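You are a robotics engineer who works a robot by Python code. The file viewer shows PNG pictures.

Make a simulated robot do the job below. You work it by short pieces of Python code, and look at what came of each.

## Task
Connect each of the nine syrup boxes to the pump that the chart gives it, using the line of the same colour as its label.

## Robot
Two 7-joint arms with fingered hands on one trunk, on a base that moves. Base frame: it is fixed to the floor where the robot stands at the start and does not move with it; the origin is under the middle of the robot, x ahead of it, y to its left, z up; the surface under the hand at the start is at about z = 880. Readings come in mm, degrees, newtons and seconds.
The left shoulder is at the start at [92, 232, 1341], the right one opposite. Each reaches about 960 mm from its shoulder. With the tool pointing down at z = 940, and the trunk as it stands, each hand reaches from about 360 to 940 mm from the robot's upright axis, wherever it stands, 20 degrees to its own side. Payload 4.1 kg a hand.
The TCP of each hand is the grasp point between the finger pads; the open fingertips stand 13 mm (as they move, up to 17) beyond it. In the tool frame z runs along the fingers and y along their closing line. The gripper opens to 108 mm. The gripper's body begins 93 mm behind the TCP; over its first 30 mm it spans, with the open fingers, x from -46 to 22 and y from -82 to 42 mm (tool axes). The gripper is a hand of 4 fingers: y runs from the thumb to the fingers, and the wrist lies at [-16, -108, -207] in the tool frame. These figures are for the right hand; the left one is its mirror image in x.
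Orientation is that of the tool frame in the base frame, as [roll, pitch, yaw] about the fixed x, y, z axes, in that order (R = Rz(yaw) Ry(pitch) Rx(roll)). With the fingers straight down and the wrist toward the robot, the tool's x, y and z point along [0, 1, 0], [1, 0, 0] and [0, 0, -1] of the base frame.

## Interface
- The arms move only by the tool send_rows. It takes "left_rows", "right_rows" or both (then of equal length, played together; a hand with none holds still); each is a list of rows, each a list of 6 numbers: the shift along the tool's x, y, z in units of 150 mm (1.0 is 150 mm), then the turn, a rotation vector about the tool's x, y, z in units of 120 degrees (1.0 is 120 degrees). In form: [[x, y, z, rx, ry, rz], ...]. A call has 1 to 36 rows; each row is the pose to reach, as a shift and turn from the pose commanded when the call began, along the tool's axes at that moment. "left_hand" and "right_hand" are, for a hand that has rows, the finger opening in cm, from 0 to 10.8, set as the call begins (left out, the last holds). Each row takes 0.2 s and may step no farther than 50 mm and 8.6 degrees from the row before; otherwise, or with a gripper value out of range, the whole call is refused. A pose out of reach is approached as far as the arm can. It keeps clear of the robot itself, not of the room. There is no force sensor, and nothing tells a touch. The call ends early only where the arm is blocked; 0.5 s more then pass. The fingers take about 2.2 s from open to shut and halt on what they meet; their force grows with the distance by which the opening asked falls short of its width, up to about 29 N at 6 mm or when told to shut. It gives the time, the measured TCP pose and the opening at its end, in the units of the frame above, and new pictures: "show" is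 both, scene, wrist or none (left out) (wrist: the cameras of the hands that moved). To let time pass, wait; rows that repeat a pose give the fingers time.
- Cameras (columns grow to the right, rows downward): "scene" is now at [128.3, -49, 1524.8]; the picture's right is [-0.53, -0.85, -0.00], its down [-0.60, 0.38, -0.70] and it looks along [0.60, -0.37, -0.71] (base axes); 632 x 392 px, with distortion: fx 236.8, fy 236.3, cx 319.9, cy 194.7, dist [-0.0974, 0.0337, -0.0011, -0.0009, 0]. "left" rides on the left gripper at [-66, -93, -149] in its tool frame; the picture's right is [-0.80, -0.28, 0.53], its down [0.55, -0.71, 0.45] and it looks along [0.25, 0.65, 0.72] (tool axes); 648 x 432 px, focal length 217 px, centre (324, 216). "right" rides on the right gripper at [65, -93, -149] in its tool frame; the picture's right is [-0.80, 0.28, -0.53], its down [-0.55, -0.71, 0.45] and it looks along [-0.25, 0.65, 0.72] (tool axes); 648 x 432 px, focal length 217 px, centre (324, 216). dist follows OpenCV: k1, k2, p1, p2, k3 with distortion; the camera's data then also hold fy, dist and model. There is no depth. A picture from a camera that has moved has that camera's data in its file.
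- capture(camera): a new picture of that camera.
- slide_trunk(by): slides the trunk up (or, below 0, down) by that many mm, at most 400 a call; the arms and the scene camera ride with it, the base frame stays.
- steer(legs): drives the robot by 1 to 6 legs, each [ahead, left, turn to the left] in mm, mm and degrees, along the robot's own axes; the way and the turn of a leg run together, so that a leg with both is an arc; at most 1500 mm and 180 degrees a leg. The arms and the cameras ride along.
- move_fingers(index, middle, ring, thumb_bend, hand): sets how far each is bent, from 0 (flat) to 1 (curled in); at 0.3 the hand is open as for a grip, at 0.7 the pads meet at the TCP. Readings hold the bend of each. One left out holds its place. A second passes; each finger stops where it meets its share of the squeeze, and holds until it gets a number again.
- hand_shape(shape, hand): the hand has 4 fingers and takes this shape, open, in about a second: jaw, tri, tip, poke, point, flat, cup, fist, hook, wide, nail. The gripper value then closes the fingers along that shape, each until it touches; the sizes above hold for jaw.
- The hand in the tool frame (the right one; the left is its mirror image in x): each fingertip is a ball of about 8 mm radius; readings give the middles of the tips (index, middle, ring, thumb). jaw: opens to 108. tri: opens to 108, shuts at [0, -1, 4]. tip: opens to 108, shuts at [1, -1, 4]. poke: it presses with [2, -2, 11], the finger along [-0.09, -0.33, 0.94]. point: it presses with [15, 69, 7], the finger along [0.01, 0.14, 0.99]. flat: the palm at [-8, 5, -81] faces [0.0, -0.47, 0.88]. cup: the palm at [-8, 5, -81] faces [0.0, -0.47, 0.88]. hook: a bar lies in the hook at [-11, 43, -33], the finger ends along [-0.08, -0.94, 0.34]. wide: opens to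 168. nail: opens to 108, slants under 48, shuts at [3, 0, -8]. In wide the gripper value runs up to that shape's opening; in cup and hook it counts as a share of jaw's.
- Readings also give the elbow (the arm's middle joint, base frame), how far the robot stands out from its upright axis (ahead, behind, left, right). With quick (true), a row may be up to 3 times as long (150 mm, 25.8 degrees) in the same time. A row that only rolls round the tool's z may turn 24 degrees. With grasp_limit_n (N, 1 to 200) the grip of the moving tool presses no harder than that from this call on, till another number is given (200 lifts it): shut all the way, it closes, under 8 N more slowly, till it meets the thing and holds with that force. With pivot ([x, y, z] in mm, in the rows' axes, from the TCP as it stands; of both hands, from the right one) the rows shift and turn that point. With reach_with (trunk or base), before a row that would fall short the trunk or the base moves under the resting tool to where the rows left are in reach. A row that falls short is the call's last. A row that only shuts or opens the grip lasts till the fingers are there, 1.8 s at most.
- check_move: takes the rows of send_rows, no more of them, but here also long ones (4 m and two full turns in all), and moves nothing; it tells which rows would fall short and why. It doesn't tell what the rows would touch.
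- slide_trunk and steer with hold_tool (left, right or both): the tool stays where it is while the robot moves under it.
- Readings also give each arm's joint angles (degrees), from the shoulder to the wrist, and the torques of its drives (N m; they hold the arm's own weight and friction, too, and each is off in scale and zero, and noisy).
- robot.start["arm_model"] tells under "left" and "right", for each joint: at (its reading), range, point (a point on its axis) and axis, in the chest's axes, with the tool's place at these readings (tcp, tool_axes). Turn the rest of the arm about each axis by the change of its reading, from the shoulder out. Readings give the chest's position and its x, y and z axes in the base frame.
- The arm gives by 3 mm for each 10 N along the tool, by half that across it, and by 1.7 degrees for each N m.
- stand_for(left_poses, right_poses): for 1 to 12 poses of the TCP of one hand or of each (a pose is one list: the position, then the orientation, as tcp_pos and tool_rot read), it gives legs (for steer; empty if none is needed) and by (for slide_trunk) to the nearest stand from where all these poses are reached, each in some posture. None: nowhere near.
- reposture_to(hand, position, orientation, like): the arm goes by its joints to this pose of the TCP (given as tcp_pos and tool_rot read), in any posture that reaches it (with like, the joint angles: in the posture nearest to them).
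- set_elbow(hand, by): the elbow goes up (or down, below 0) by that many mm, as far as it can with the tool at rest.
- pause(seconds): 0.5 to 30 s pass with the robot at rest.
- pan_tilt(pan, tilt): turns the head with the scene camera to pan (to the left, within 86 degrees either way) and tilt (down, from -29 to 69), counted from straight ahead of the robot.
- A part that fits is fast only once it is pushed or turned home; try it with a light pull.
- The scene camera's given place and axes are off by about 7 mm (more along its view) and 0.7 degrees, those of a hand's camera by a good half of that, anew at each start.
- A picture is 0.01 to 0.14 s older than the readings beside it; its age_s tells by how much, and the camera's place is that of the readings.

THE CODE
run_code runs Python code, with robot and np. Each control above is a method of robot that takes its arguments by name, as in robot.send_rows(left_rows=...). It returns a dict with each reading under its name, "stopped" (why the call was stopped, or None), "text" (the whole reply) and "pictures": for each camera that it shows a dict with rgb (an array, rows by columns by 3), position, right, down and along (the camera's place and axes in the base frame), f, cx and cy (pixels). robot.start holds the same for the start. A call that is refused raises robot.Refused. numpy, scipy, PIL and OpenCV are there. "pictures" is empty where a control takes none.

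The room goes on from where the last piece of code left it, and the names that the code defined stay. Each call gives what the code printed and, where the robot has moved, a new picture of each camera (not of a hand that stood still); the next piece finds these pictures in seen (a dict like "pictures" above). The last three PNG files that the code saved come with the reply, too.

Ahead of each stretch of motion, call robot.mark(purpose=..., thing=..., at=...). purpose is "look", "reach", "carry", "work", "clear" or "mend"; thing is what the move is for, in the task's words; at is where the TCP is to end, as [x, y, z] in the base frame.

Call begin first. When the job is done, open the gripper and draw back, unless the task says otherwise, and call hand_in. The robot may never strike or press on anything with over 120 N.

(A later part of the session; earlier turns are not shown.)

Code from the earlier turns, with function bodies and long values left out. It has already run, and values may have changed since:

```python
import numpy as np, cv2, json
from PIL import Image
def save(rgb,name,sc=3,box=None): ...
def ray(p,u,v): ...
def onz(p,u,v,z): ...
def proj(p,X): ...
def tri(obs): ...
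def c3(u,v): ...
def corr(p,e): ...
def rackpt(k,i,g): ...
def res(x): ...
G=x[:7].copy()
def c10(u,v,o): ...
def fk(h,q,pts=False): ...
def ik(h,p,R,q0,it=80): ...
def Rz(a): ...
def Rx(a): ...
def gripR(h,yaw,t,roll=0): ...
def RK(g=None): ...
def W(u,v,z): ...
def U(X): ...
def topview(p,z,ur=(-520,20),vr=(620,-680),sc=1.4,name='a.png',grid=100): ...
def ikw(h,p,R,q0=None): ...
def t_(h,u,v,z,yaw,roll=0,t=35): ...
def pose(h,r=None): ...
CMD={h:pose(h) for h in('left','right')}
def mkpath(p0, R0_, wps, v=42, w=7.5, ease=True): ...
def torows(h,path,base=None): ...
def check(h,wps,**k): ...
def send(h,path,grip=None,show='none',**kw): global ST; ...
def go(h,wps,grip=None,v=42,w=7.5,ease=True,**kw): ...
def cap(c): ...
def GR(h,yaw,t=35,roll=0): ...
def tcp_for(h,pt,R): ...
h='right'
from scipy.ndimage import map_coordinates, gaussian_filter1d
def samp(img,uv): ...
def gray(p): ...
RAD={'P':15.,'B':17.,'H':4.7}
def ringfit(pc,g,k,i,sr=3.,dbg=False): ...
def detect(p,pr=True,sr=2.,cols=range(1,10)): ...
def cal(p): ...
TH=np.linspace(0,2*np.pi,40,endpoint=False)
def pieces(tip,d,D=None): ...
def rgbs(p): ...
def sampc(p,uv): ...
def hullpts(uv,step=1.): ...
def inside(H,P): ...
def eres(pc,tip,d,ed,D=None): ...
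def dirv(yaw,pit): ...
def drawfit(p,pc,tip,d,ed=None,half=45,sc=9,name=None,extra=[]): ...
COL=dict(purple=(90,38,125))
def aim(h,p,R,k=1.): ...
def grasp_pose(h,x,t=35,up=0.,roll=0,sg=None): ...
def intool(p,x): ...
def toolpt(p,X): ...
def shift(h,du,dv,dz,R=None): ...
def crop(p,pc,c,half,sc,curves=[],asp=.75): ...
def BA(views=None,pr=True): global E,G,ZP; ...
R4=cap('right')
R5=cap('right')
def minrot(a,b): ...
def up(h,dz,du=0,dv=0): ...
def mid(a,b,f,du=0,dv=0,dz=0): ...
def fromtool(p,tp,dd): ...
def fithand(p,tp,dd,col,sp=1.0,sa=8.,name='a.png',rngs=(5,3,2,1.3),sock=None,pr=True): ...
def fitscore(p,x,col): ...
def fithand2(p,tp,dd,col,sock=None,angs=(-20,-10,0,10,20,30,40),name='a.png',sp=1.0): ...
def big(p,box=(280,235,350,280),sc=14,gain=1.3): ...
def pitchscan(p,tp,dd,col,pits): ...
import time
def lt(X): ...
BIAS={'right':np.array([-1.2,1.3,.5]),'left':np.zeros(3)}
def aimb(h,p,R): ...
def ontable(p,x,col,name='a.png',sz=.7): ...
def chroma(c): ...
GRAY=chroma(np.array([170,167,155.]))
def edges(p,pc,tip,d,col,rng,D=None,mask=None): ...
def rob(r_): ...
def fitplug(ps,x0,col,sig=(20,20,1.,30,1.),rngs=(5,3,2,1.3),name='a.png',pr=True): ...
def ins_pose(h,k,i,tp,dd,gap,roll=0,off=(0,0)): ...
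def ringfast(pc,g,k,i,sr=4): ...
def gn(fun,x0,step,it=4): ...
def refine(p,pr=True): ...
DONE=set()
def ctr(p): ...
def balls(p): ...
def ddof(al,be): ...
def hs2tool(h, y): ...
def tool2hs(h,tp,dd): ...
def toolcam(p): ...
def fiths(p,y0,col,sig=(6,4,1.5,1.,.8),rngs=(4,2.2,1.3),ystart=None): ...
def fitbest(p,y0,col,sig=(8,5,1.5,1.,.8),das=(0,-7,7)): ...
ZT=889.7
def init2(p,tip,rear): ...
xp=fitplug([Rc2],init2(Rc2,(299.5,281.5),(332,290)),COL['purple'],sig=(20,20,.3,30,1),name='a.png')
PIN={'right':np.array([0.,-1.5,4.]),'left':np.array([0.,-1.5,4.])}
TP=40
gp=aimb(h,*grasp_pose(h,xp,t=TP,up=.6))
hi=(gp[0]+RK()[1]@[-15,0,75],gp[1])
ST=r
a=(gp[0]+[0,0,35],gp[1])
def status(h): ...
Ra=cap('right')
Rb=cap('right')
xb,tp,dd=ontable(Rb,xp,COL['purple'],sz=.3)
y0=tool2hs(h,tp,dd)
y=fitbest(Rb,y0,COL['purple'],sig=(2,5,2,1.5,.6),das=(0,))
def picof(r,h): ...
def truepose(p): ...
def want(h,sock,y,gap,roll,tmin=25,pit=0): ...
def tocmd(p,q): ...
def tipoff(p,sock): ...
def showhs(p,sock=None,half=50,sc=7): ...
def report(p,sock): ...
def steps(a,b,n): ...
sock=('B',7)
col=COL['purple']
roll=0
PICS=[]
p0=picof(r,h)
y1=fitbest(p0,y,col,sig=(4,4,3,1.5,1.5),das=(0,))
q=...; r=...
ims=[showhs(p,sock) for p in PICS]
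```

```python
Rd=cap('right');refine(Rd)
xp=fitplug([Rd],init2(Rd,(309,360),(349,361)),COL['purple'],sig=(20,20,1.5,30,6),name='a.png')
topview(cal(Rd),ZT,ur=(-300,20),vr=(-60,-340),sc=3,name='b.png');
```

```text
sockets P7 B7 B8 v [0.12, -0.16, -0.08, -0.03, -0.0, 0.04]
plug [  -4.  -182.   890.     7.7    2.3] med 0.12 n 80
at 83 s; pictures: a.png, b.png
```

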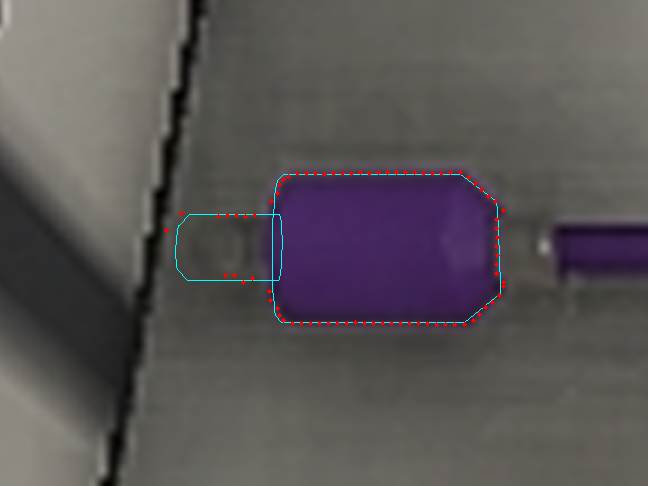

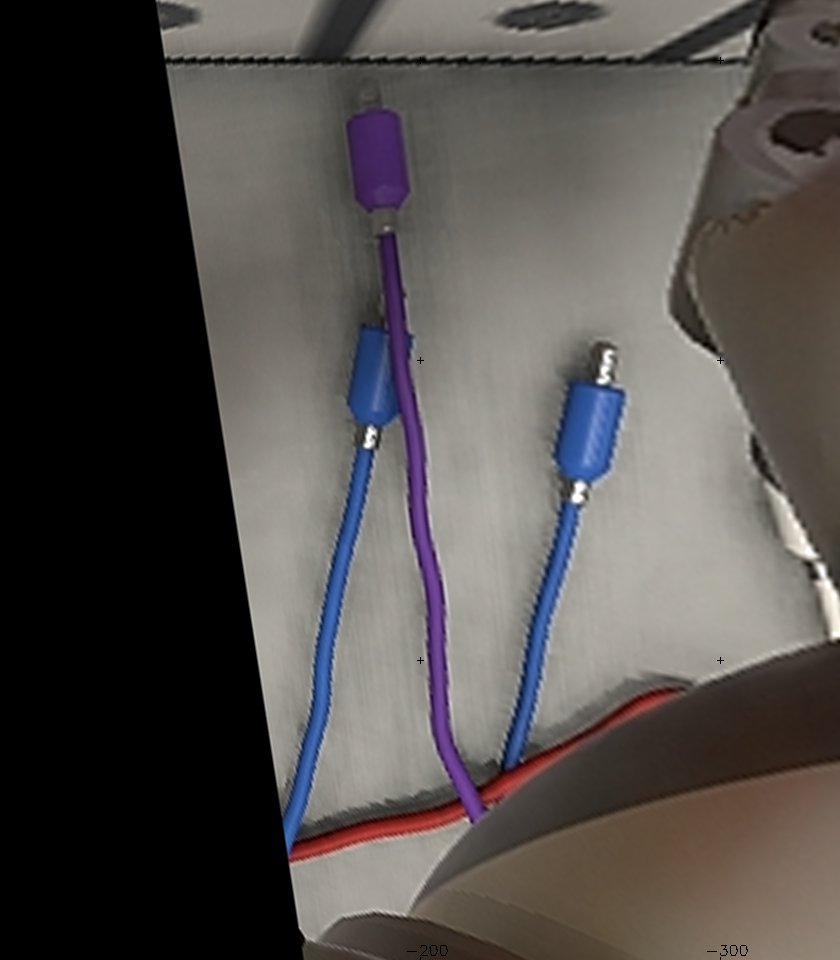

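```python
SG=34.;TP=36;xp[4]=-2;xp[2]=889.
BIAS['right']=np.array([-.8,.8,1.5])
gp=aimb(h,*grasp_pose(h,xp,t=TP,up=-4.))
a=(gp[0]+RK()[1]@[-3,0,40],gp[1])
robot.mark(purpose='mend',thing='purple line',at=list(map(float,gp[0])))
r=send(h,mkpath(*CMD[h],[mid(CMD[h],a,.4,du=-15),a],v=28)+mkpath(*a,[gp],v=13),grip=3.1)
status(h)
Ra=cap('right');refine(Ra);xa,tp,dd=ontable(Ra,xp,COL['purple'],sz=.3)
```

```text
right rows 13 stopped None err(uvz) [-2.1  2.9  6.5] rot [ 0.2 -0.4 -0.1] open 28.3 q [  8  13   8  96 -28 -76 106]
pinch [ -38.9 -184.4  891.2] [[-0.3, 21.9, 4.6], [-11.3, -4.2, -51.3], [-26.9, -6.8, -60.9], [-0.7, -23.5, 3.5]] [5.99, 5.1, 0.4, 5.2, -0.05, -0.38, -0.24] t 86.0
sockets P6 P7 P8 P9 v [-0.14, -0.59, -0.63, 0.05, 0.02, 0.05]
plug [  -3.3 -178.7  888.9   18.2    2.8] med 0.37 n 108
in tool [27.  -2.5 28. ] [ 81.8 -18.5  54.4] grip pt rel pinch uvz [ 3.6 -4.1 -4.5]
at 87 s; pictures: scene, right, a.png
```

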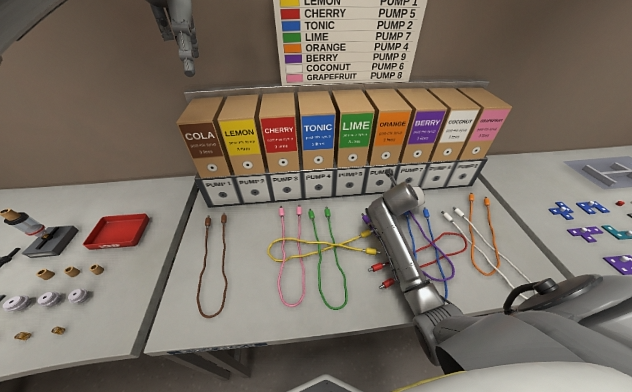

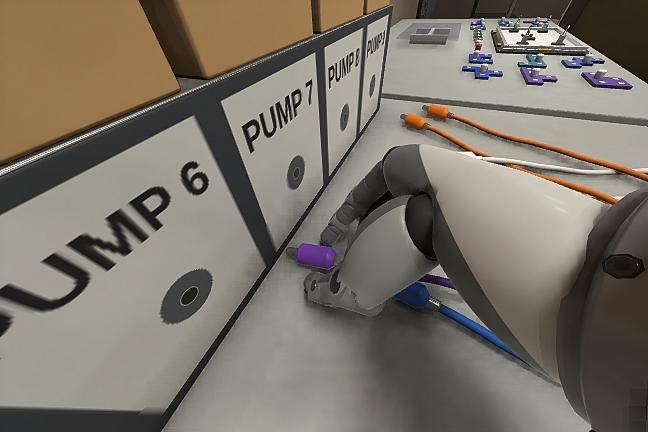

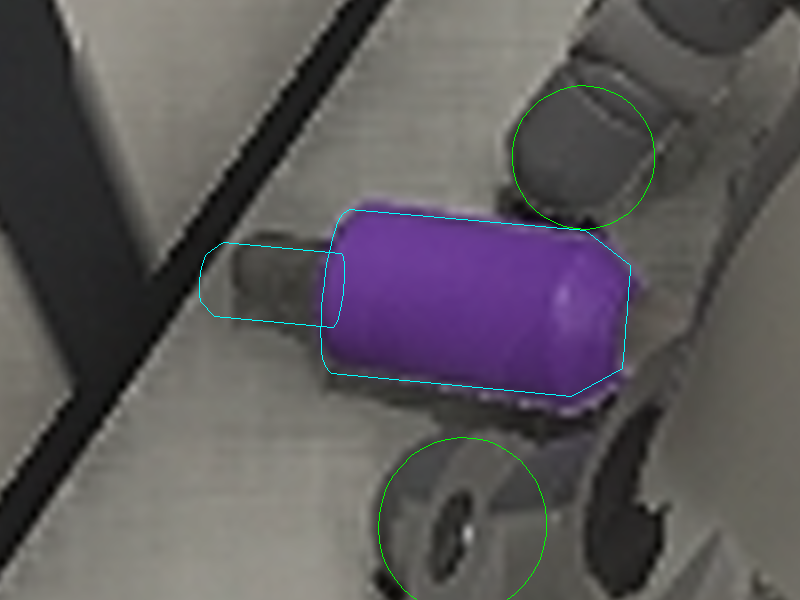

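```python
best=None
for pit in(-5,-10,-15):
    x0=np.array([-5,-182,ZT+14.5*np.sin(np.radians(pit)),10,pit])
    x=fitplug([Ra],x0,COL['purple'],sig=(20,20,.6,30,4),name=None);sc=fitscore(Ra,x,COL['purple']);print(sc)
    if best is None or sc>best[0]:best=(sc,x)
xa,tp,dd=ontable(Ra,best[1],COL['purple'],sz=.3);print(tool2hs(h,tp,dd))
```

```text
plug [  -2.7 -181.7  888.    14.1    3. ] med 0.23 n 116
81.92498011171273
plug [  -2.8 -182.2  886.9   11.6   -1.7] med 0.18 n 116
85.8730009562048
plug [  -2.2 -182.4  885.6   12.5   -1.7] med 0.25 n 120
77.94444109508834
plug [  -2.3 -182.2  886.8   13.     0.8] med 0.19 n 118
in tool [26.2  1.  30. ] [80.9 -9.4 58. ] grip pt rel pinch uvz [ 3.6 -4.5 -5.5]
[35.6 -5.4 36.6  4.4 -5.8]
at 87 s; pictures: a.png
```

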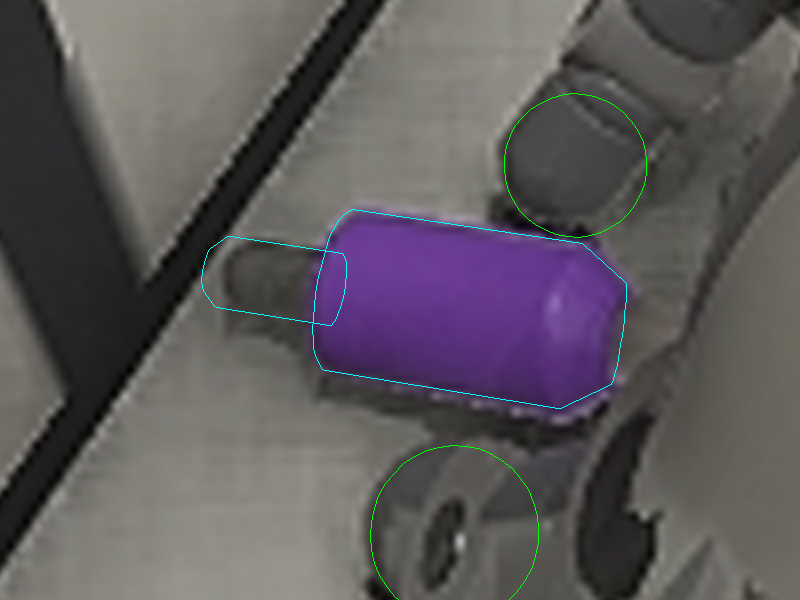

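```python
def fittable(p,x,col,pits=(0,-4,-8,-12,-16,-20),pr=True):
    c=W(*x[:3])-dirv(*x[3:5])*29;c0=proj(cal(p),c);res_=[]
    for pit in pits:
        a=np.radians(pit);zc=ZT-8.8+8.8*np.cos(a)+(14.5*-np.sin(a) if pit<=0 else 12*np.sin(a))
        cc=onz(cal(p),*c0,zc);x0=np.r_[U(cc+dirv(x[3],pit)*29),x[3],pit]
        xx=fitplug([p],x0,col,sig=(20,20,.15,30,.3),rngs=(3,2,1.3),name=None,pr=False);res_.append((fitscore(p,xx,col),xx))
    if pr:print([(q,round(a)) for q,(a,b) in zip(pits,res_)])
    return max(res_,key=lambda a:a[0])[1]
xa=fittable(Ra,xa,COL['purple']);print(xa)
tp,dd=intool(Ra,xa);print(tool2hs(h,tp,dd))
drawfit(Ra,cal(Ra),W(*xa[:3]),dirv(*xa[3:]),half=50,sc=8,name='a.png');
```

```text
[(0, 76), (-4, 66), (-8, 64), (-12, 45), (-16, 53), (-20, 39)]
[  -3.6 -180.3  889.6   13.1    0.1]
[36.3 -5.6 35.7  2.4 -2.6]
at 87 s; pictures: a.png
```

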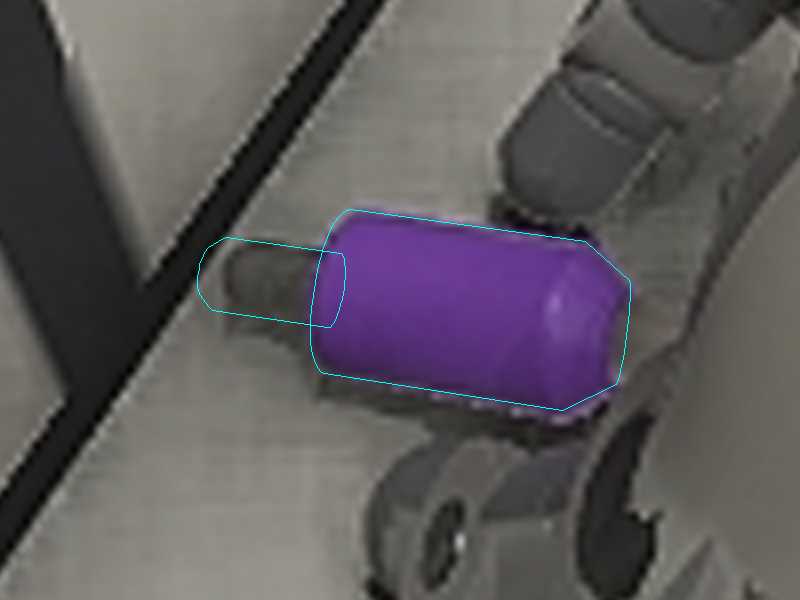

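```python
ims=[]
for pit in(-7,-12):
    x=fittable(Ra,xa,COL['purple'],pits=(pit,));print(x,tool2hs(h,*intool(Ra,x)))
    ims.append(drawfit(Ra,cal(Ra),W(*x[:3]),dirv(*x[3:]),edges(Ra,cal(Ra),W(*x[:3]),dirv(*x[3:]),COL['purple'],1.5),half=36,sc=11))
Image.fromarray(np.vstack([np.hstack(ims),cv2.resize(big(Ra,(278,235,350,275),22,1.6),(1584,880))])).save('a.png')
```

```text
[(-7, 66)]
[  -3.9 -181.5  887.8    8.5   -6.9] [43.3 -0.9 35.3  0.7 -0.1]
[(-12, 67)]
[  -4.9 -182.7  886.5    4.6  -12. ] [48.4  2.9 34.3 -0.6  1.5]
at 87 s; pictures: a.png
```

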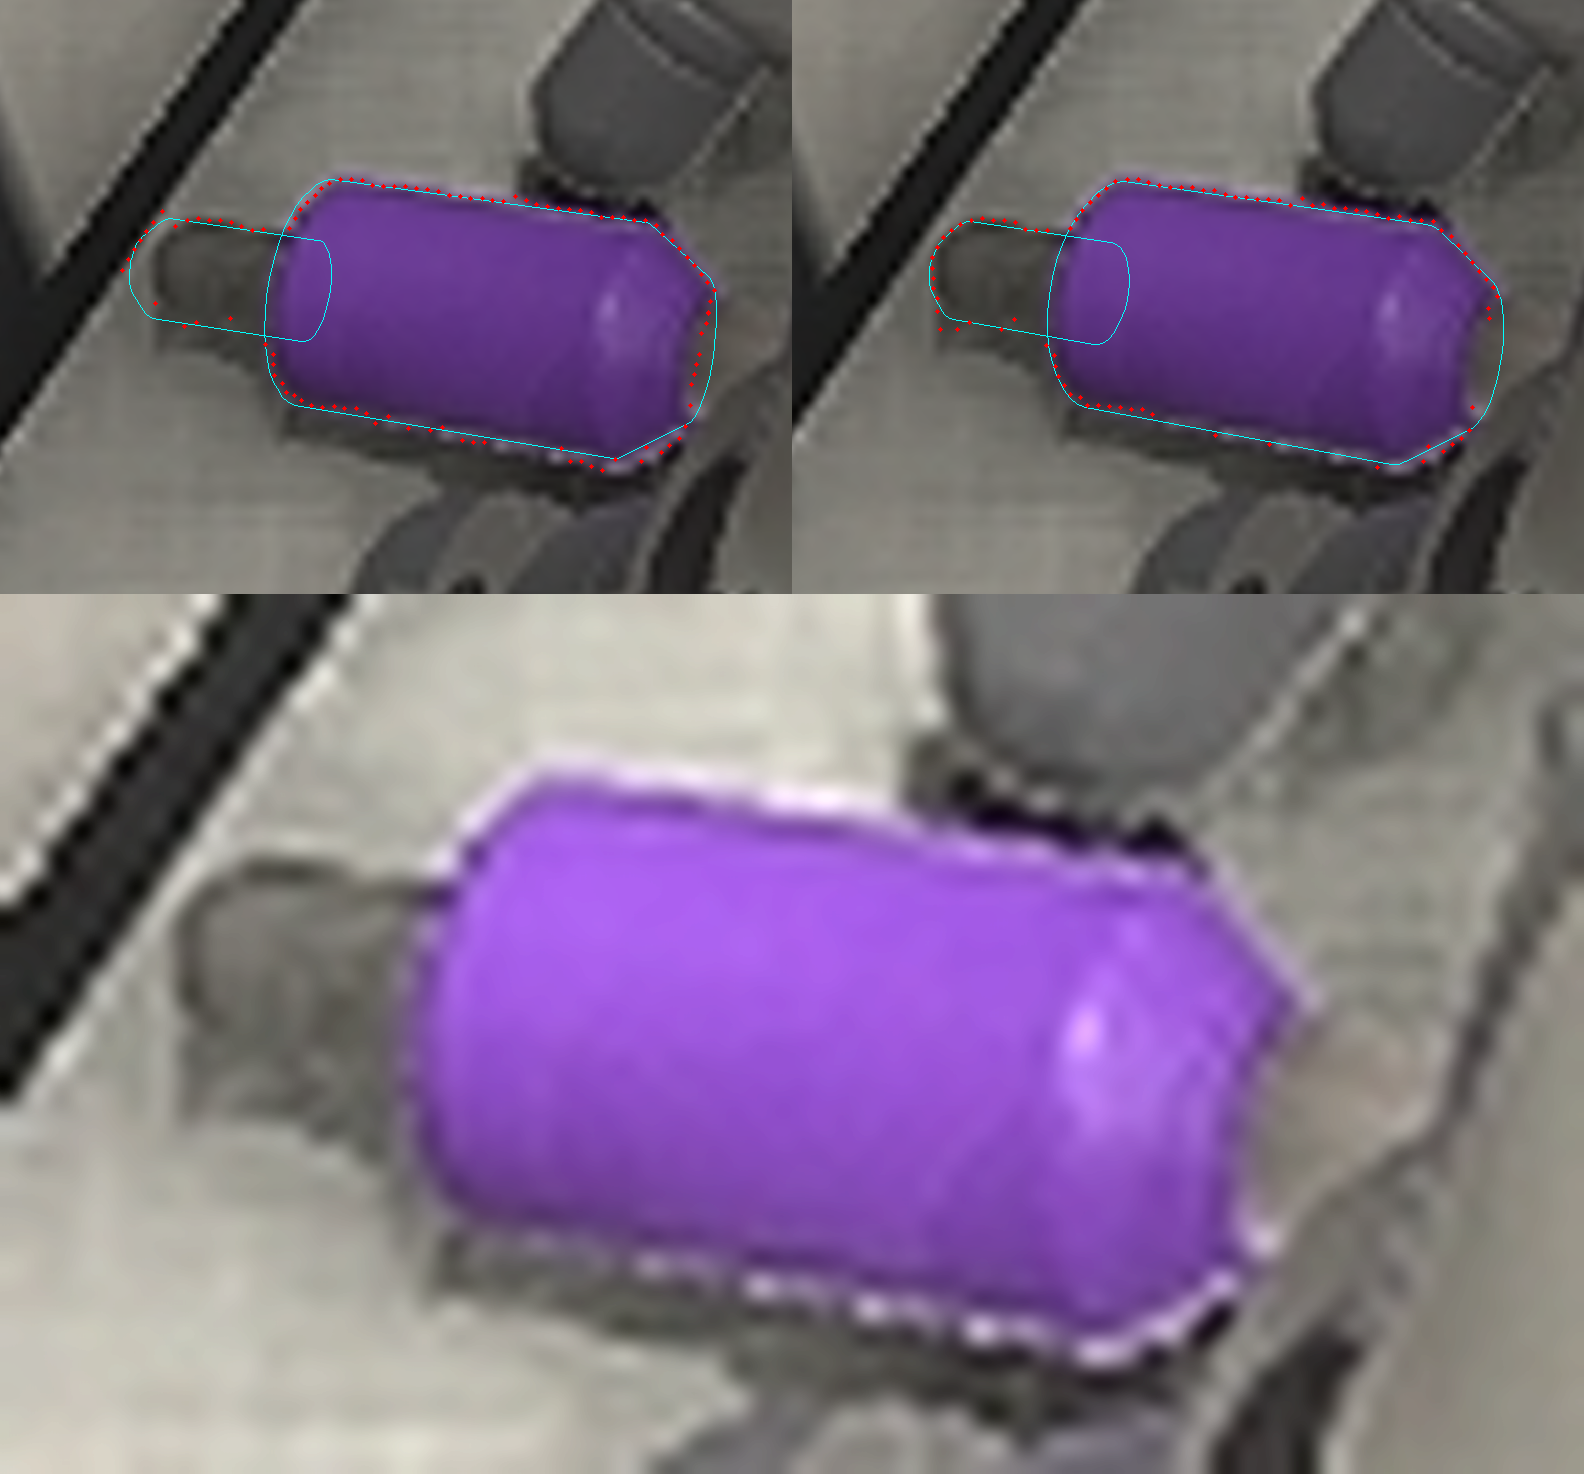

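```python
_edges=edges
def edges(p,pc,tip,d,col,rng,D=None,mask=None):
    out=_edges(p,pc,tip,d,col,rng,D);a=proj(pc,tip)-proj(pc,tip-d*40);a/=np.linalg.norm(a)
    e,N=out[0];ok=N@a>-.8;out[0]=(e[ok],N[ok]);return out
q=shift(h,0,0,3)
r=send(h,[q,q,q,q],grip=0,show='wrist');status(h)
Rb=picof(r,h);refine(Rb);xb=fittable(Rb,xa,COL['purple']);print(xb)
y0=tool2hs(h,*intool(Rb,xb));print(y0)
y=fitbest(Rb,y0,COL['purple'],sig=(3,5,2,1.5,.8),das=(0,4,-4));print(y,Rb['sd'],Rb['score'])
Image.fromarray(showhs(Rb,sc=9)).save('a.png')
```

```text
right rows 4 stopped None err(uvz) [-1.6  2.6  3.2] rot [ 0.2 -0.3 -0.2] open 8.0 q [  8  13   8  96 -28 -76 106]
pinch [ -38.4 -184.8  890.9] [[1.0, 9.7, 4.6], [-10.0, -4.1, -53.2], [-27.0, -7.3, -63.2], [0.4, -18.0, 2.1]] [7.19, 5.54, 0.8, 6.66, -0.8, 0.14, 0.02] t 89.9
sockets P6 P7 P8 P9 v [-0.49, -1.24, 0.21, 0.04, 0.01, 0.08]
[(0, 68), (-4, 71), (-8, 63), (-12, 52), (-16, 26), (-20, 37)]
[  -4.3 -177.1  888.7   13.3   -4. ]
[40.4 -5.8 34.3 -2.2 -0.6]
[40.3 -5.9 34.3 -2.5 -0.2] [0.9 0.6 0.3 0.5 0.7] 70.4269722483013
at 90 s; pictures: scene, right, a.png
```

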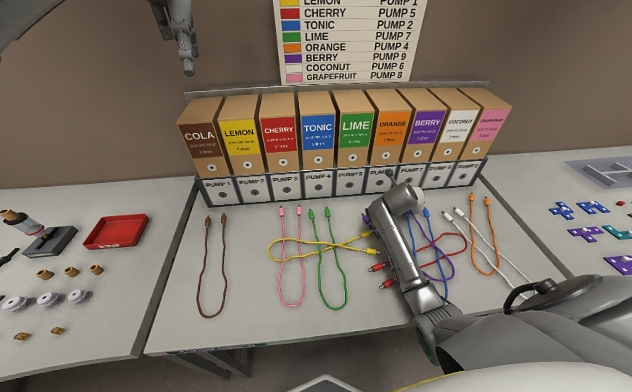

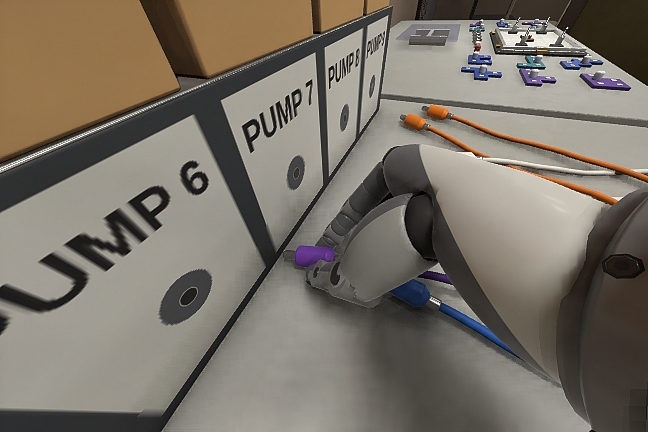

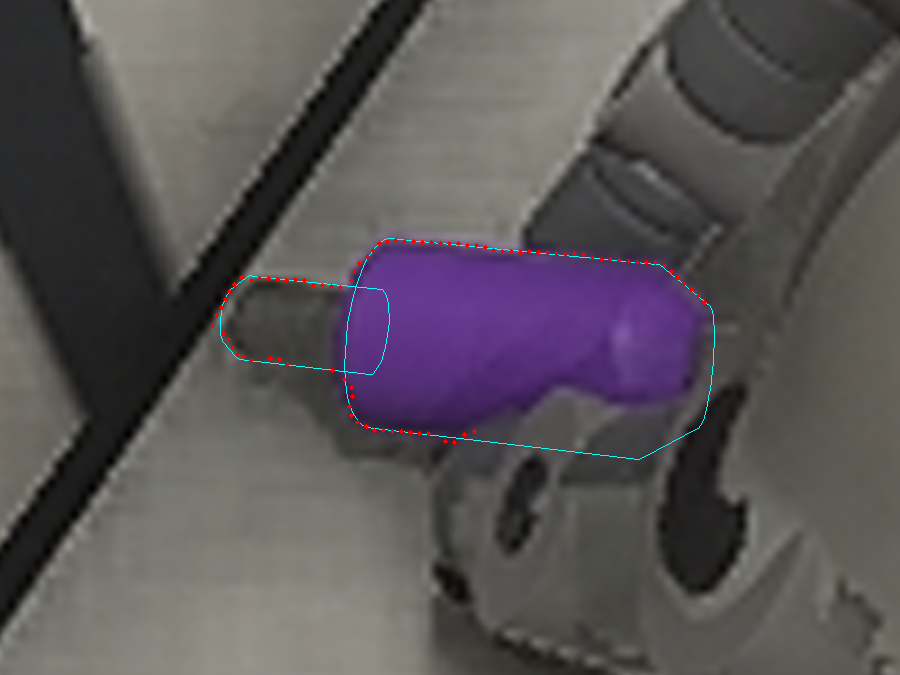

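```python
def inside(H,P):
    Hn=np.roll(H,-1,0);T=Hn-H;L=np.linalg.norm(T,axis=1);k=L>1e-6;N=np.stack([T[k,1],-T[k,0]],1)/L[k,None]
    N*=np.sign(((H[k]-H.mean(0))*N).sum(1))[:,None]
    return -((P@N.T)-(H[k]*N).sum(1)).max(1)
def edges(p,pc,tip,d,col,rng,D=None,mask=None):
    uvs=[proj(pc,X) for X in pieces(tip,d,D)];hp=[hullpts(u) for u in uvs];out=[]
    ax=proj(pc,tip)-proj(pc,tip-d*40);ax/=np.linalg.norm(ax);vw=tip-d*14.5-pc['position'];sphi=vw@d/np.linalg.norm(vw)
    for k,(P,N,H) in enumerate(hp):
        ss=np.arange(-rng-1.5,rng+1.51,.125);pr=np.maximum(sampc(p,P[:,None]+N[:,None]*ss[None,:,None]),0)
        gr=gaussian_filter1d(pr,4,axis=1,order=1)*8;gm=np.linalg.norm(gr,axis=2)/(pr.mean(2).mean(1,keepdims=True)+25)*125
        gm[:,:12]=0;gm[:,-12:]=0
        idx=np.arange(len(ss));cin=pr[:,np.clip(idx-12,0,None)];cout=pr[:,np.clip(idx+12,0,len(ss)-1)]
        if k==0:
            if col is None: wgt=(cin.mean(2)>cout.mean(2)+8)*1.
            else:
                u=chroma(np.array(col,float))-GRAY;a=lambda c:((chroma(c)-GRAY)@u)/(u@u)
                wgt=(a(cin)>.55)&(a(cout)<.5)
            gm=gm*wgt
        gm=gm*np.exp(-.5*(ss/(rng*.9))**2)
        j=gm.argmax(1);st=gm.max(1);ii=np.arange(len(j))
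        ok=(st>(7 if k==0 else 13))&(gm[ii,j-1]>0)&(gm[ii,np.minimum(j+1,len(ss)-1)]>0)
        if k==1: ok&=inside(hp[0][2],P)<-1.2
        else:
            ok&=N@ax>-.8
            if sphi<-.04: ok&=inside(hp[1][2],P)<-.5
        ok&=(P[:,0]>3)&(P[:,1]>3)&(P[:,0]<p['rgb'].shape[1]-4)&(P[:,1]<p['rgb'].shape[0]-4)
        e=P+N*ss[j][:,None]
        out.append((e[ok],N[ok]))
    return out
def scan(p,y0,col,als,sig=(.3,8,3,3,.7)):
    o=[]
    for a in als:
        y0=np.array(y0,float);y=fiths(p,np.r_[a,y0[1:]],col,sig,rngs=(3,2,1.3));o.append((round(p['score']),y))
    print([(a,s_) for a,(s_,y) in zip(als,o)]);return max(o,key=lambda a:a[0])[1]
t0=time.time()
for p,y0,tr in((R4,[38,-4,35,-1,-1],39),(R5,[39,-5,31,-4,0],39.5),(Ra,[47,2,34,0,2],'48?'),(Rb,[47,0,34,-4,2],'?'),(PICS[0],[40,-4,33,-1,-3.5],'40?')):
    print(tr,scan(p,y0,COL['purple'],range(30,60,3)))
print(time.time()-t0)
```

```text
[(30, 76), (33, 86), (36, 89), (39, 88), (42, 92), (45, 84), (48, 72), (51, 54), (54, 50), (57, 47)]
39 [41.8 -2.8 34.1 -0.8 -1.2]
[(30, 68), (33, 74), (36, 79), (39, 78), (42, 77), (45, 61), (48, 46), (51, 47), (54, 44), (57, 42)]
39.5 [36.  -5.9 31.4 -3.9 -0.1]
[(30, 42), (33, 40), (36, 42), (39, 57), (42, 62), (45, 73), (48, 78), (51, 73), (54, 71), (57, 52)]
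48? [47.9  2.9 33.8 -0.6  1.8]
[(30, 36), (33, 35), (36, 45), (39, 64), (42, 76), (45, 77), (48, 74), (51, 65), (54, 48), (57, 41)]
? [44.8 -2.5 33.2 -4.2  2.1]
[(30, 58), (33, 68), (36, 76), (39, 83), (42, 80), (45, 72), (48, 71), (51, 44), (54, 38), (57, 34)]
40? [39.1 -4.1 33.3 -0.9 -3.6]
5.927277565002441
at 90 s; pictures: none, as the robot has not moved
```

```python
def fitbest(p,y0,col,sig=(8,5,1.5,1.,.8),das=(0,-5,5)):
    out=[]
    for da in das:
        y=fiths(p,y0,col,sig,ystart=np.array(y0)+[da,0,0,0,0],rngs=(4,2.2,1.3));out.append((p['score'],y,p['ed'],p['sd']))
    b=max(out,key=lambda a:a[0]);p['score'],p['y'],p['ed'],p['sd']=b;p['alts']=[(round(o[0]),round(o[1][0],1)) for o in out];return p['y']
def report(p,sock): print('t',round(p['t'],1),'y',p['y'],'score',p.get('alts'),'tip off',*tipoff(p,sock))
def show4(sock,name='a.png'):
    ims=[showhs(p,sock,half=46,sc=7) for p in PICS[-4:]]
    if len(ims)==3: ims.append(ims[-1]*0)
    Image.fromarray(np.vstack([np.hstack(ims[:2]),np.hstack(ims[2:])]) if len(ims)==4 else np.hstack(ims)).save(name)
def insert(h,sock,y,col,roll,wps,name,drop=6,v=40,rate0=-1.8):
    global PICS
    PICS=[];yq=y-[drop,0,0,0,0];pre=aimb(h,*want(h,sock,yq,16,roll));t0=ST['time_s']
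    robot.mark(purpose='carry',thing=name,at=list(map(float,pre[0])))
    r=go(h,wps(pre)+[pre],v=v,show='wrist');p1=picof(r,h);refine(p1)
    y2=fitbest(p1,yq,col,sig=(7,5,3,1.5,1.));PICS.append(p1);report(p1,sock)
    if r['stopped'] or p1['score']<35 or r[h+'_opening']<4: return False
    rate=rate0
    yq=y2+[rate*2.4,0,0,0,0];q=tocmd(p1,want(h,sock,yq,6,roll))
    r=send(h,steps(CMD[h],q,3),show='wrist');p2=picof(r,h);refine(p2)
    y3=fitbest(p2,yq,col,sig=(3,2,1,.6,.5),das=(-2,2));PICS.append(p2);report(p2,sock)
    rate=np.clip(.6*rate+.4*(y3[0]-y2[0])/(p2['t']-p1['t']),-3,0);print('rate',rate)
    if p2['score']<30 or np.abs(tipoff(p2,sock)[0][1:]).max()>5: return False
    yq=y3+[rate*1.7,0,0,0,0];f=lambda g:tocmd(p2,want(h,sock,yq,g,roll))
    robot.mark(purpose='work',thing=name,at=list(map(float,f(-15.5)[0])))
    r=send(h,[f(3.5),f(1),f(-2),f(-6),f(-10),f(-13.5),f(-15.5)],show='wrist');p3=picof(r,h);DONE.add(sock);refine(p3)
    fitbest(p3,yq,col,sig=(6,4,5,2,2),das=(0,));PICS.append(p3);report(p3,sock);status(h);return True
y=np.array([46,-2,33.2,-4,2.2])
ok=insert(h,('B',7),y,COL['purple'],0,lambda pre:[up(h,30,-8),mid(CMD[h],pre,.72,du=-22,dz=15)],'purple line to the BERRY box',v=35)
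show4(('B',7))
```

```text
right rows 8 stopped None err(uvz) [-2.6  1.7  2.4] rot [-0.1  0.1  0.1] open 3.1 q [ 18  18  14 111 -29 -98  98]
sockets P7 P8 B6 B7 B8 B9 v [0.54, -0.22, 0.4, 0.01, 0.0, -0.0]
t 92.8 y [42.5 -3.2 35.7 -3.4  3.1] score [(89, np.float64(42.6)), (88, np.float64(42.3)), (89, np.float64(42.5))] tip off [-15.6   0.5  -0.1] [ 1.3 -2.6]
at 93 s; pictures: scene, right, a.png
```

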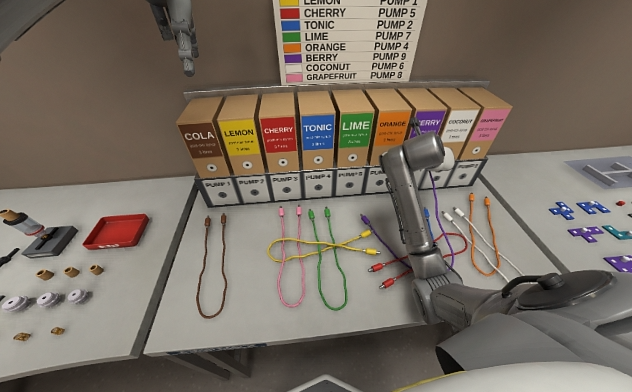

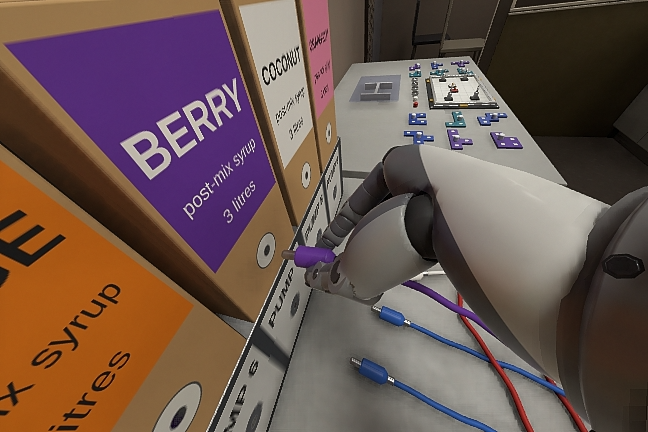

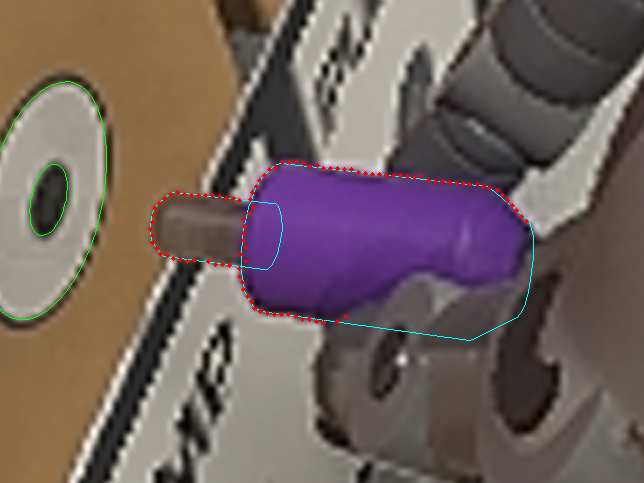

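```python
def finish(h,sock,p1,col,roll,name,rate=-1.4,dt=2.4):
    y2=p1['y'];yq=y2+[rate*dt,0,0,0,0];q=tocmd(p1,want(h,sock,yq,6,roll))
    r=send(h,steps(CMD[h],q,2),show='wrist');p2=picof(r,h);refine(p2)
    y3=fitbest(p2,yq,col,sig=(4,3,2,1,1),das=(-3,3));PICS.append(p2);report(p2,sock)
    rate=np.clip(.6*rate+.4*(y3[0]-y2[0])/(p2['t']-p1['t']),-3,0);print('rate',rate)
    if p2['score']<30 or np.abs(tipoff(p2,sock)[0][1:]).max()>5: return False
    yq=y3+[rate*1.6,0,0,0,0];f=lambda g:tocmd(p2,want(h,sock,yq,g,roll))
    robot.mark(purpose='work',thing=name,at=list(map(float,f(-15.5)[0])))
    r=send(h,[f(3.5),f(1),f(-2),f(-6),f(-10),f(-13.5),f(-15.5)],show='wrist');p3=picof(r,h);DONE.add(sock);refine(p3)
    fitbest(p3,yq,col,sig=(6,4,5,2,2),das=(0,));PICS.append(p3);report(p3,sock);status(h);return True
ok=finish(h,('B',7),PICS[0],COL['purple'],0,'purple line into the BERRY box',dt=3.6)
show4(('B',7))
```

```text
right rows 2 stopped None err(uvz) [-1.1  1.4  2.7] rot [-0.1 -0.   0.1] open 3.1 q [  20   19   14  108  -29 -100   98]
sockets P7 B7 B8 v [-0.47, -0.57, -0.33, 0.01, -0.05, 0.07]
t 96.1 y [41.6 -3.9 33.7 -4.1  1.9] score [(74, np.float64(39.6)), (83, np.float64(41.6))] tip off [-5.3  1.3 -2.2] [ 0.6 -3.9]
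rate -0.9505699921007659
right rows 7 stopped None err(uvz) [-5.3  1.3  1.7] rot [ 0. -0.  0.] open 2.5 q [ 21  19  13 104 -29 -97 102]
sockets P7 B8 v [-0.23, -0.52, 0.09, 0.06, -0.02, -0.0]
t 98.3 y [41.  -4.7 32.9 -4.3  3.4] score [(65, np.float64(41.0))] tip off [10.2  0.1 -0.4] [ 0.8 -0.9]
pinch [ -22.7 -226.5 1057.4] [[0.8, 9.7, 4.6], [-8.6, -1.9, -63.3], [-27.2, -4.8, -71.1], [0.2, -16.4, 2.8]] [13.31, 8.93, 0.55, 7.81, -0.57, 3.01, 0.47] t 98.4
at 99 s; pictures: scene, right, a.png
```

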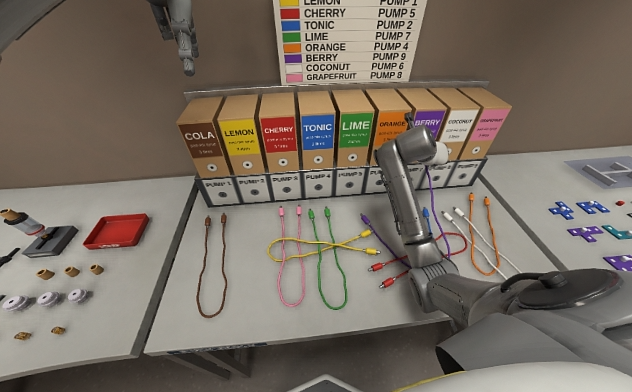

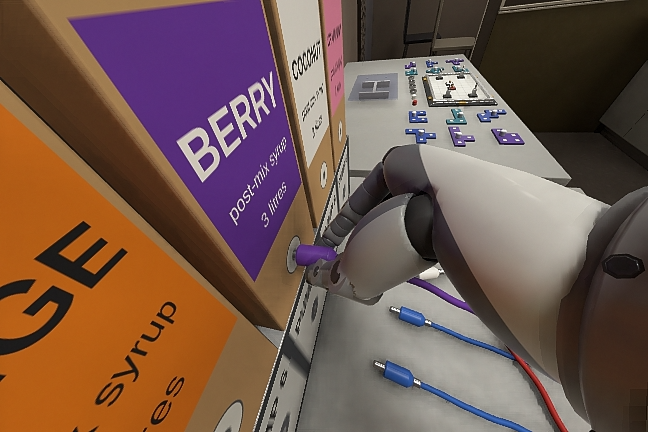

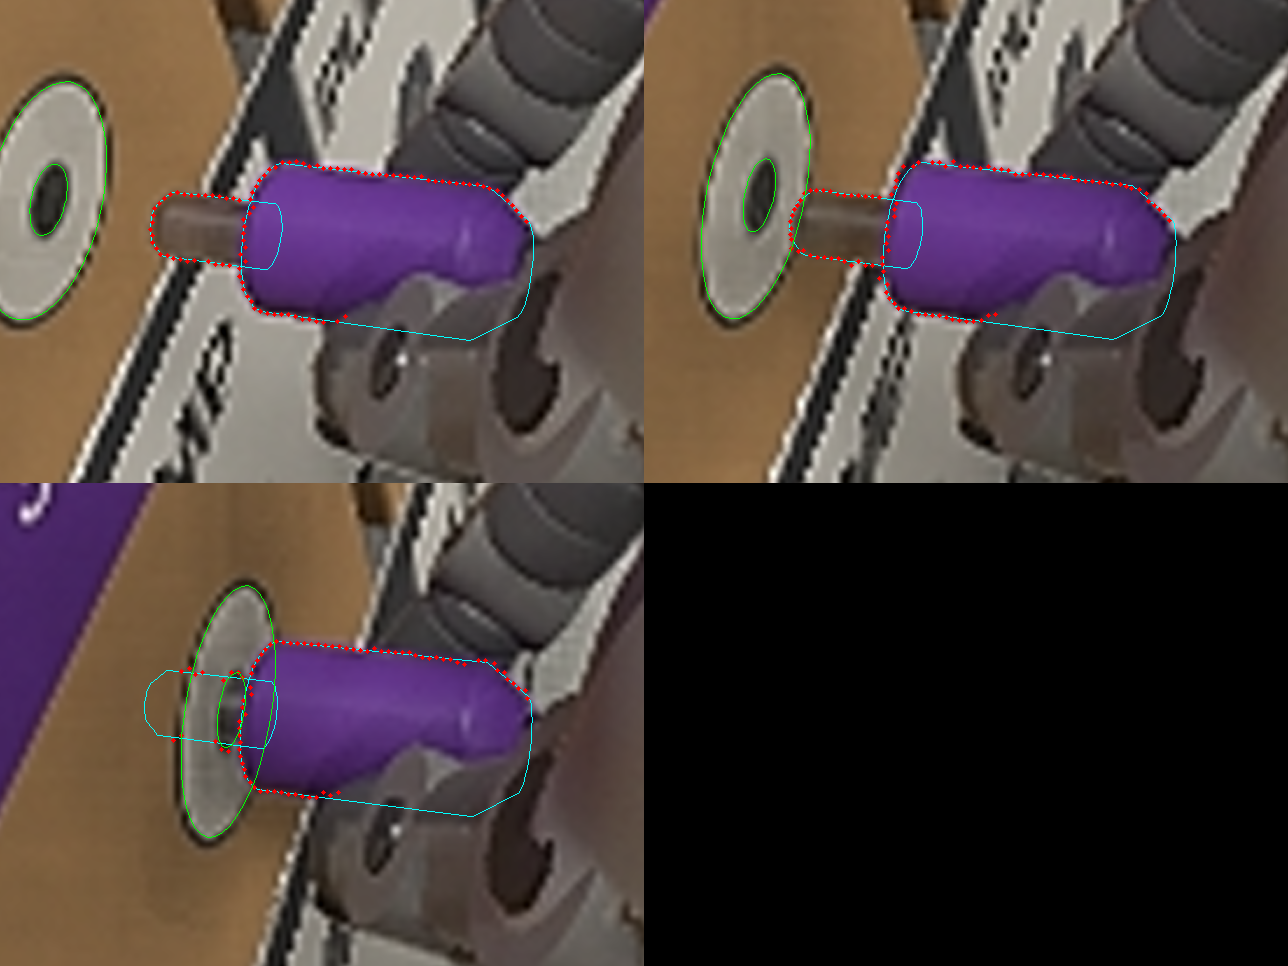

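```python
def look_in(h,r,sock,col,y=None):
    p=picof(r,h);refine(p,False);fitbest(p,PICS[-1]['y'] if y is None else y,col,sig=(3,3,5,1.5,1),das=(0,));PICS.append(p);report(p,sock);print('   torq',r[h+'_joint torques']);return p
c0=CMD[h]
r=send(h,[shift(h,2,0,0),shift(h,4,0,0),shift(h,6,0,0)],show='wrist');p=look_in(h,r,('B',7),COL['purple'])
Image.fromarray(np.hstack([showhs(p,('B',7),half=40,sc=9),big(p,(270,225,350,285),9)])).save('a.png')
```

```text
right rows 3 stopped None err(uvz) [-7.4  2.1  1.6] rot [0.  0.2 0. ] open 2.3 q [ 22  19  13 103 -29 -97 102]
t 101.8 y [41.3 -3.2 34.3 -4.2  3.4] score [(65, np.float64(41.3))] tip off [14.4 -0.1 -0.7] [-0.8 -1.5]
   torq [16.07, 10.44, 0.07, 8.11, -0.6, 4.63, 0.74]
at 102 s; pictures: scene, right, a.png
```

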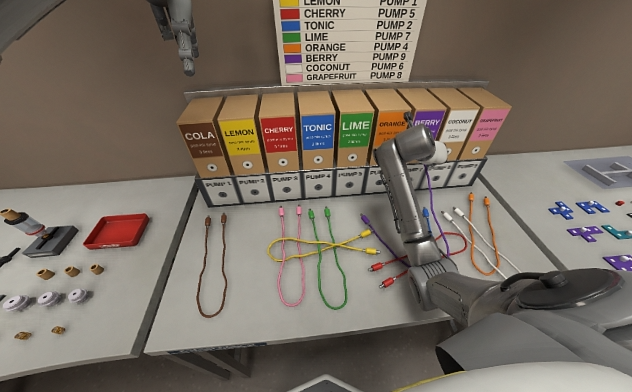

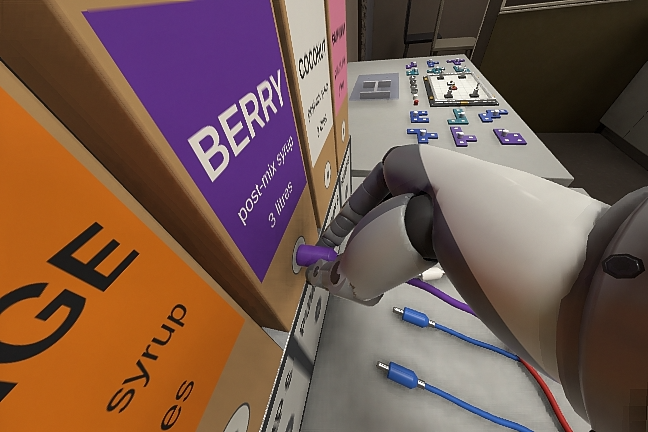

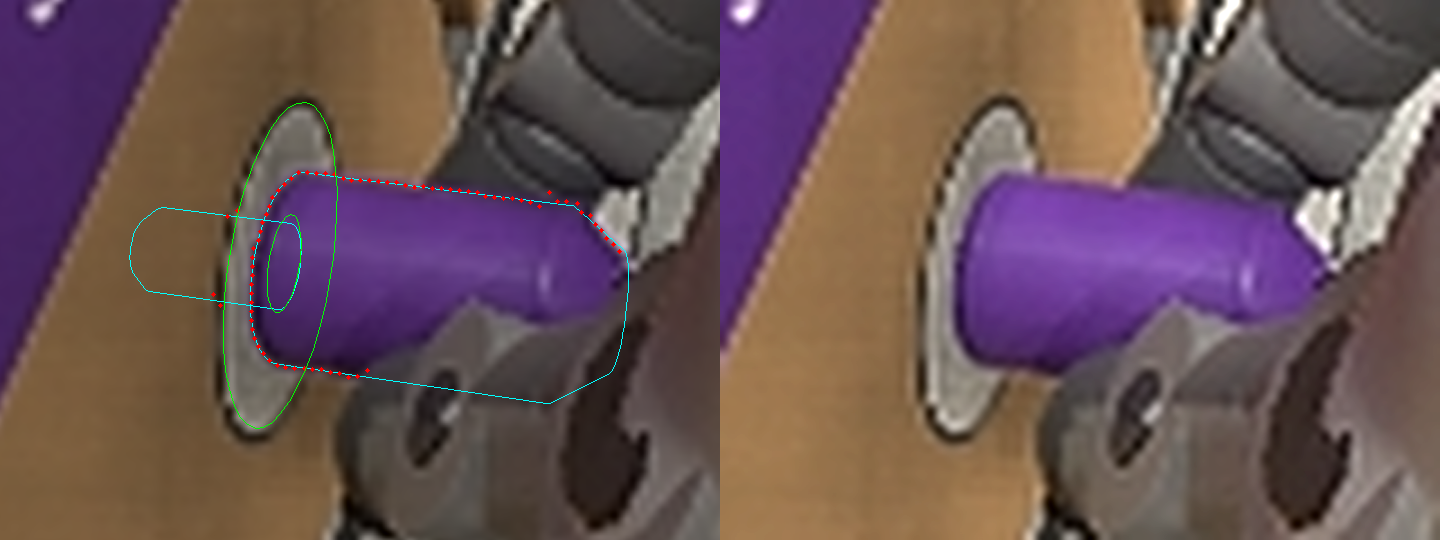

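```python
r=send(h,[shift(h,-5,0,0),shift(h,-8.5,0,0)],show='wrist');p=look_in(h,r,('B',7),COL['purple']);status(h)
Image.fromarray(np.hstack([showhs(p,('B',7),half=40,sc=7),big(p,(270,225,350,285),7)])).save('a.png')
```

```text
right rows 2 stopped None err(uvz) [1.2 2.  1.9] rot [ 0.1 -0.1 -0. ] open 2.4 q [ 21  19  13 104 -30 -97 102]
t 105.0 y [41.9 -2.  33.3 -4.3  3.4] score [(67, np.float64(41.9))] tip off [14.1 -0.2 -0.5] [-2.  -1.7]
   torq [11.88, 8.52, 1.39, 8.94, -1.32, 1.31, 0.3]
pinch [ -18.7 -225.9 1057.6] [[0.8, 9.7, 4.6], [-8.6, -1.9, -63.3], [-27.2, -4.8, -71.1], [0.2, -16.4, 2.8]] [11.88, 8.52, 1.39, 8.94, -1.32, 1.31, 0.3] t 105.1
at 105 s; pictures: scene, a.png
```

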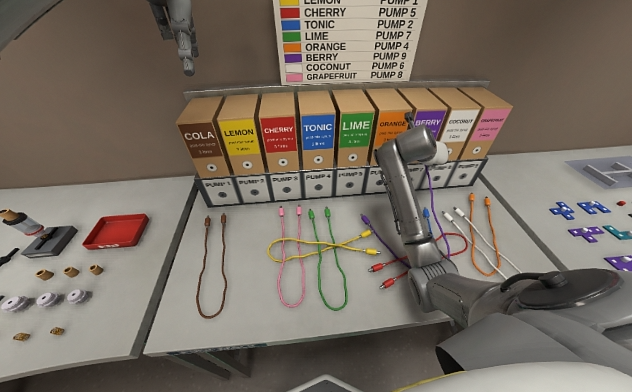

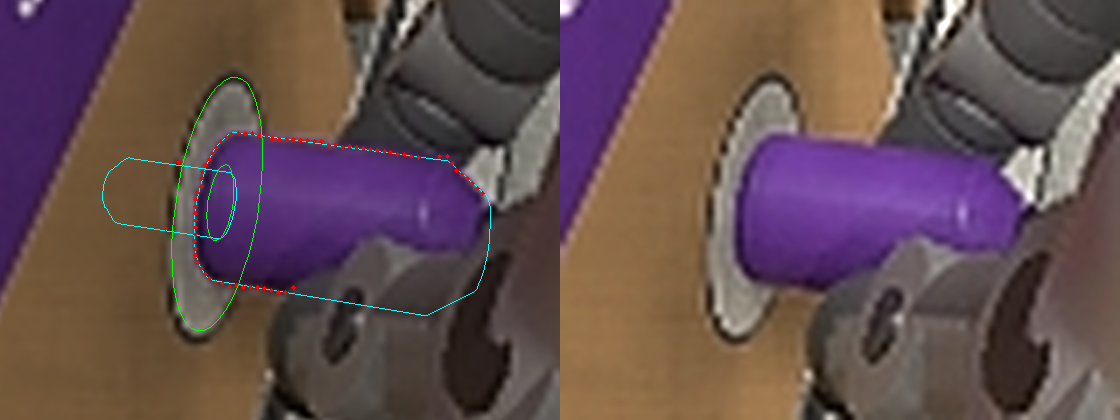

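```python
pl=PICS[-1]
xp=fitplug([pl],init2(pl,(376,366),(420,384)),COL['blue'],sig=(20,20,.3,30,1),name='b.png')
def release(h,name,wps,v=40,grip=3.1,back=2.5,**kw):
    c=shift(h,back,0,0);robot.mark(purpose='clear',thing=name,at=list(map(float,c[0]+[0,0,28])))
    nup=-CMD[h][1][:,2];u_=RK()[1][:,0];nup=nup-u_*(nup@u_);nup/=np.linalg.norm(nup)
    a=(c[0]+nup*26-u_*10,c[1])
    r=send(h,[c,c,c,mid(c,a,.35),a],grip=grip,**kw);return r
gp=aimb(h,*grasp_pose(h,xp,t=36,up=-4.,roll=4))
a=(gp[0]+RK()[1]@[-4,8,38],gp[1])
r=release(h,'purple line',None,show='wrist');pr_=picof(r,h)
robot.mark(purpose='reach',thing='blue line',at=list(map(float,gp[0])))
b=(CMD[h][0]+RK()[1]@[-45,62,-5],mid(CMD[h],a,.4)[1]);c_=(a[0]+RK()[1]@[0,25,50],a[1])
r=send(h,mkpath(*CMD[h],[b,c_,a],v=34)[:-1]+mkpath(*a,[gp],v=14),show='wrist');status(h)
Ra=picof(r,h);refine(Ra);xa=fittable(Ra,xp,COL['blue'],pits=(0,-4));print(xa,tool2hs(h,*intool(Ra,xa)))
Image.fromarray(np.hstack([drawfit(Ra,cal(Ra),W(*xa[:3]),dirv(*xa[3:]),half=44,sc=7,extra=balls(Ra)),big(pr_,(260,230,348,296),7,1)])).save('a.png')
```

```text
plug [ -75.3 -189.8  889.7   -8.3    0.2] med 0.23 n 96
right rows 5 stopped None err(uvz) [0.4 1.3 0.5] rot [-0.  -0.2 -0.1] open 34.6 q [  23   19   14  107  -30 -100   99]
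right rows 14 stopped None err(uvz) [-2.4  2.3  6.3] rot [-0.4 -0.5 -0.1] open 31.5 q [  3  13   1 104 -32 -92 123]
pinch [-110.5 -183.5  890.4] [[0.6, 21.1, 4.3], [-9.6, -3.9, -50.8], [-27.0, -7.4, -59.8], [-0.8, -23.7, 2.7]] [4.42, 2.73, -0.11, 4.81, 0.77, -0.4, -0.12] t 111.2
sockets P6 P7 P8 P9 v [-0.66, 0.21, -0.46, 0.01, -0.08, -0.03]
[(0, 99), (-4, 92)]
[ -75.2 -191.8  889.7  -10.     0. ] [36.5  1.8 35.4  1.3 -0.8]
at 112 s; pictures: scene, right, b.png, a.png
```

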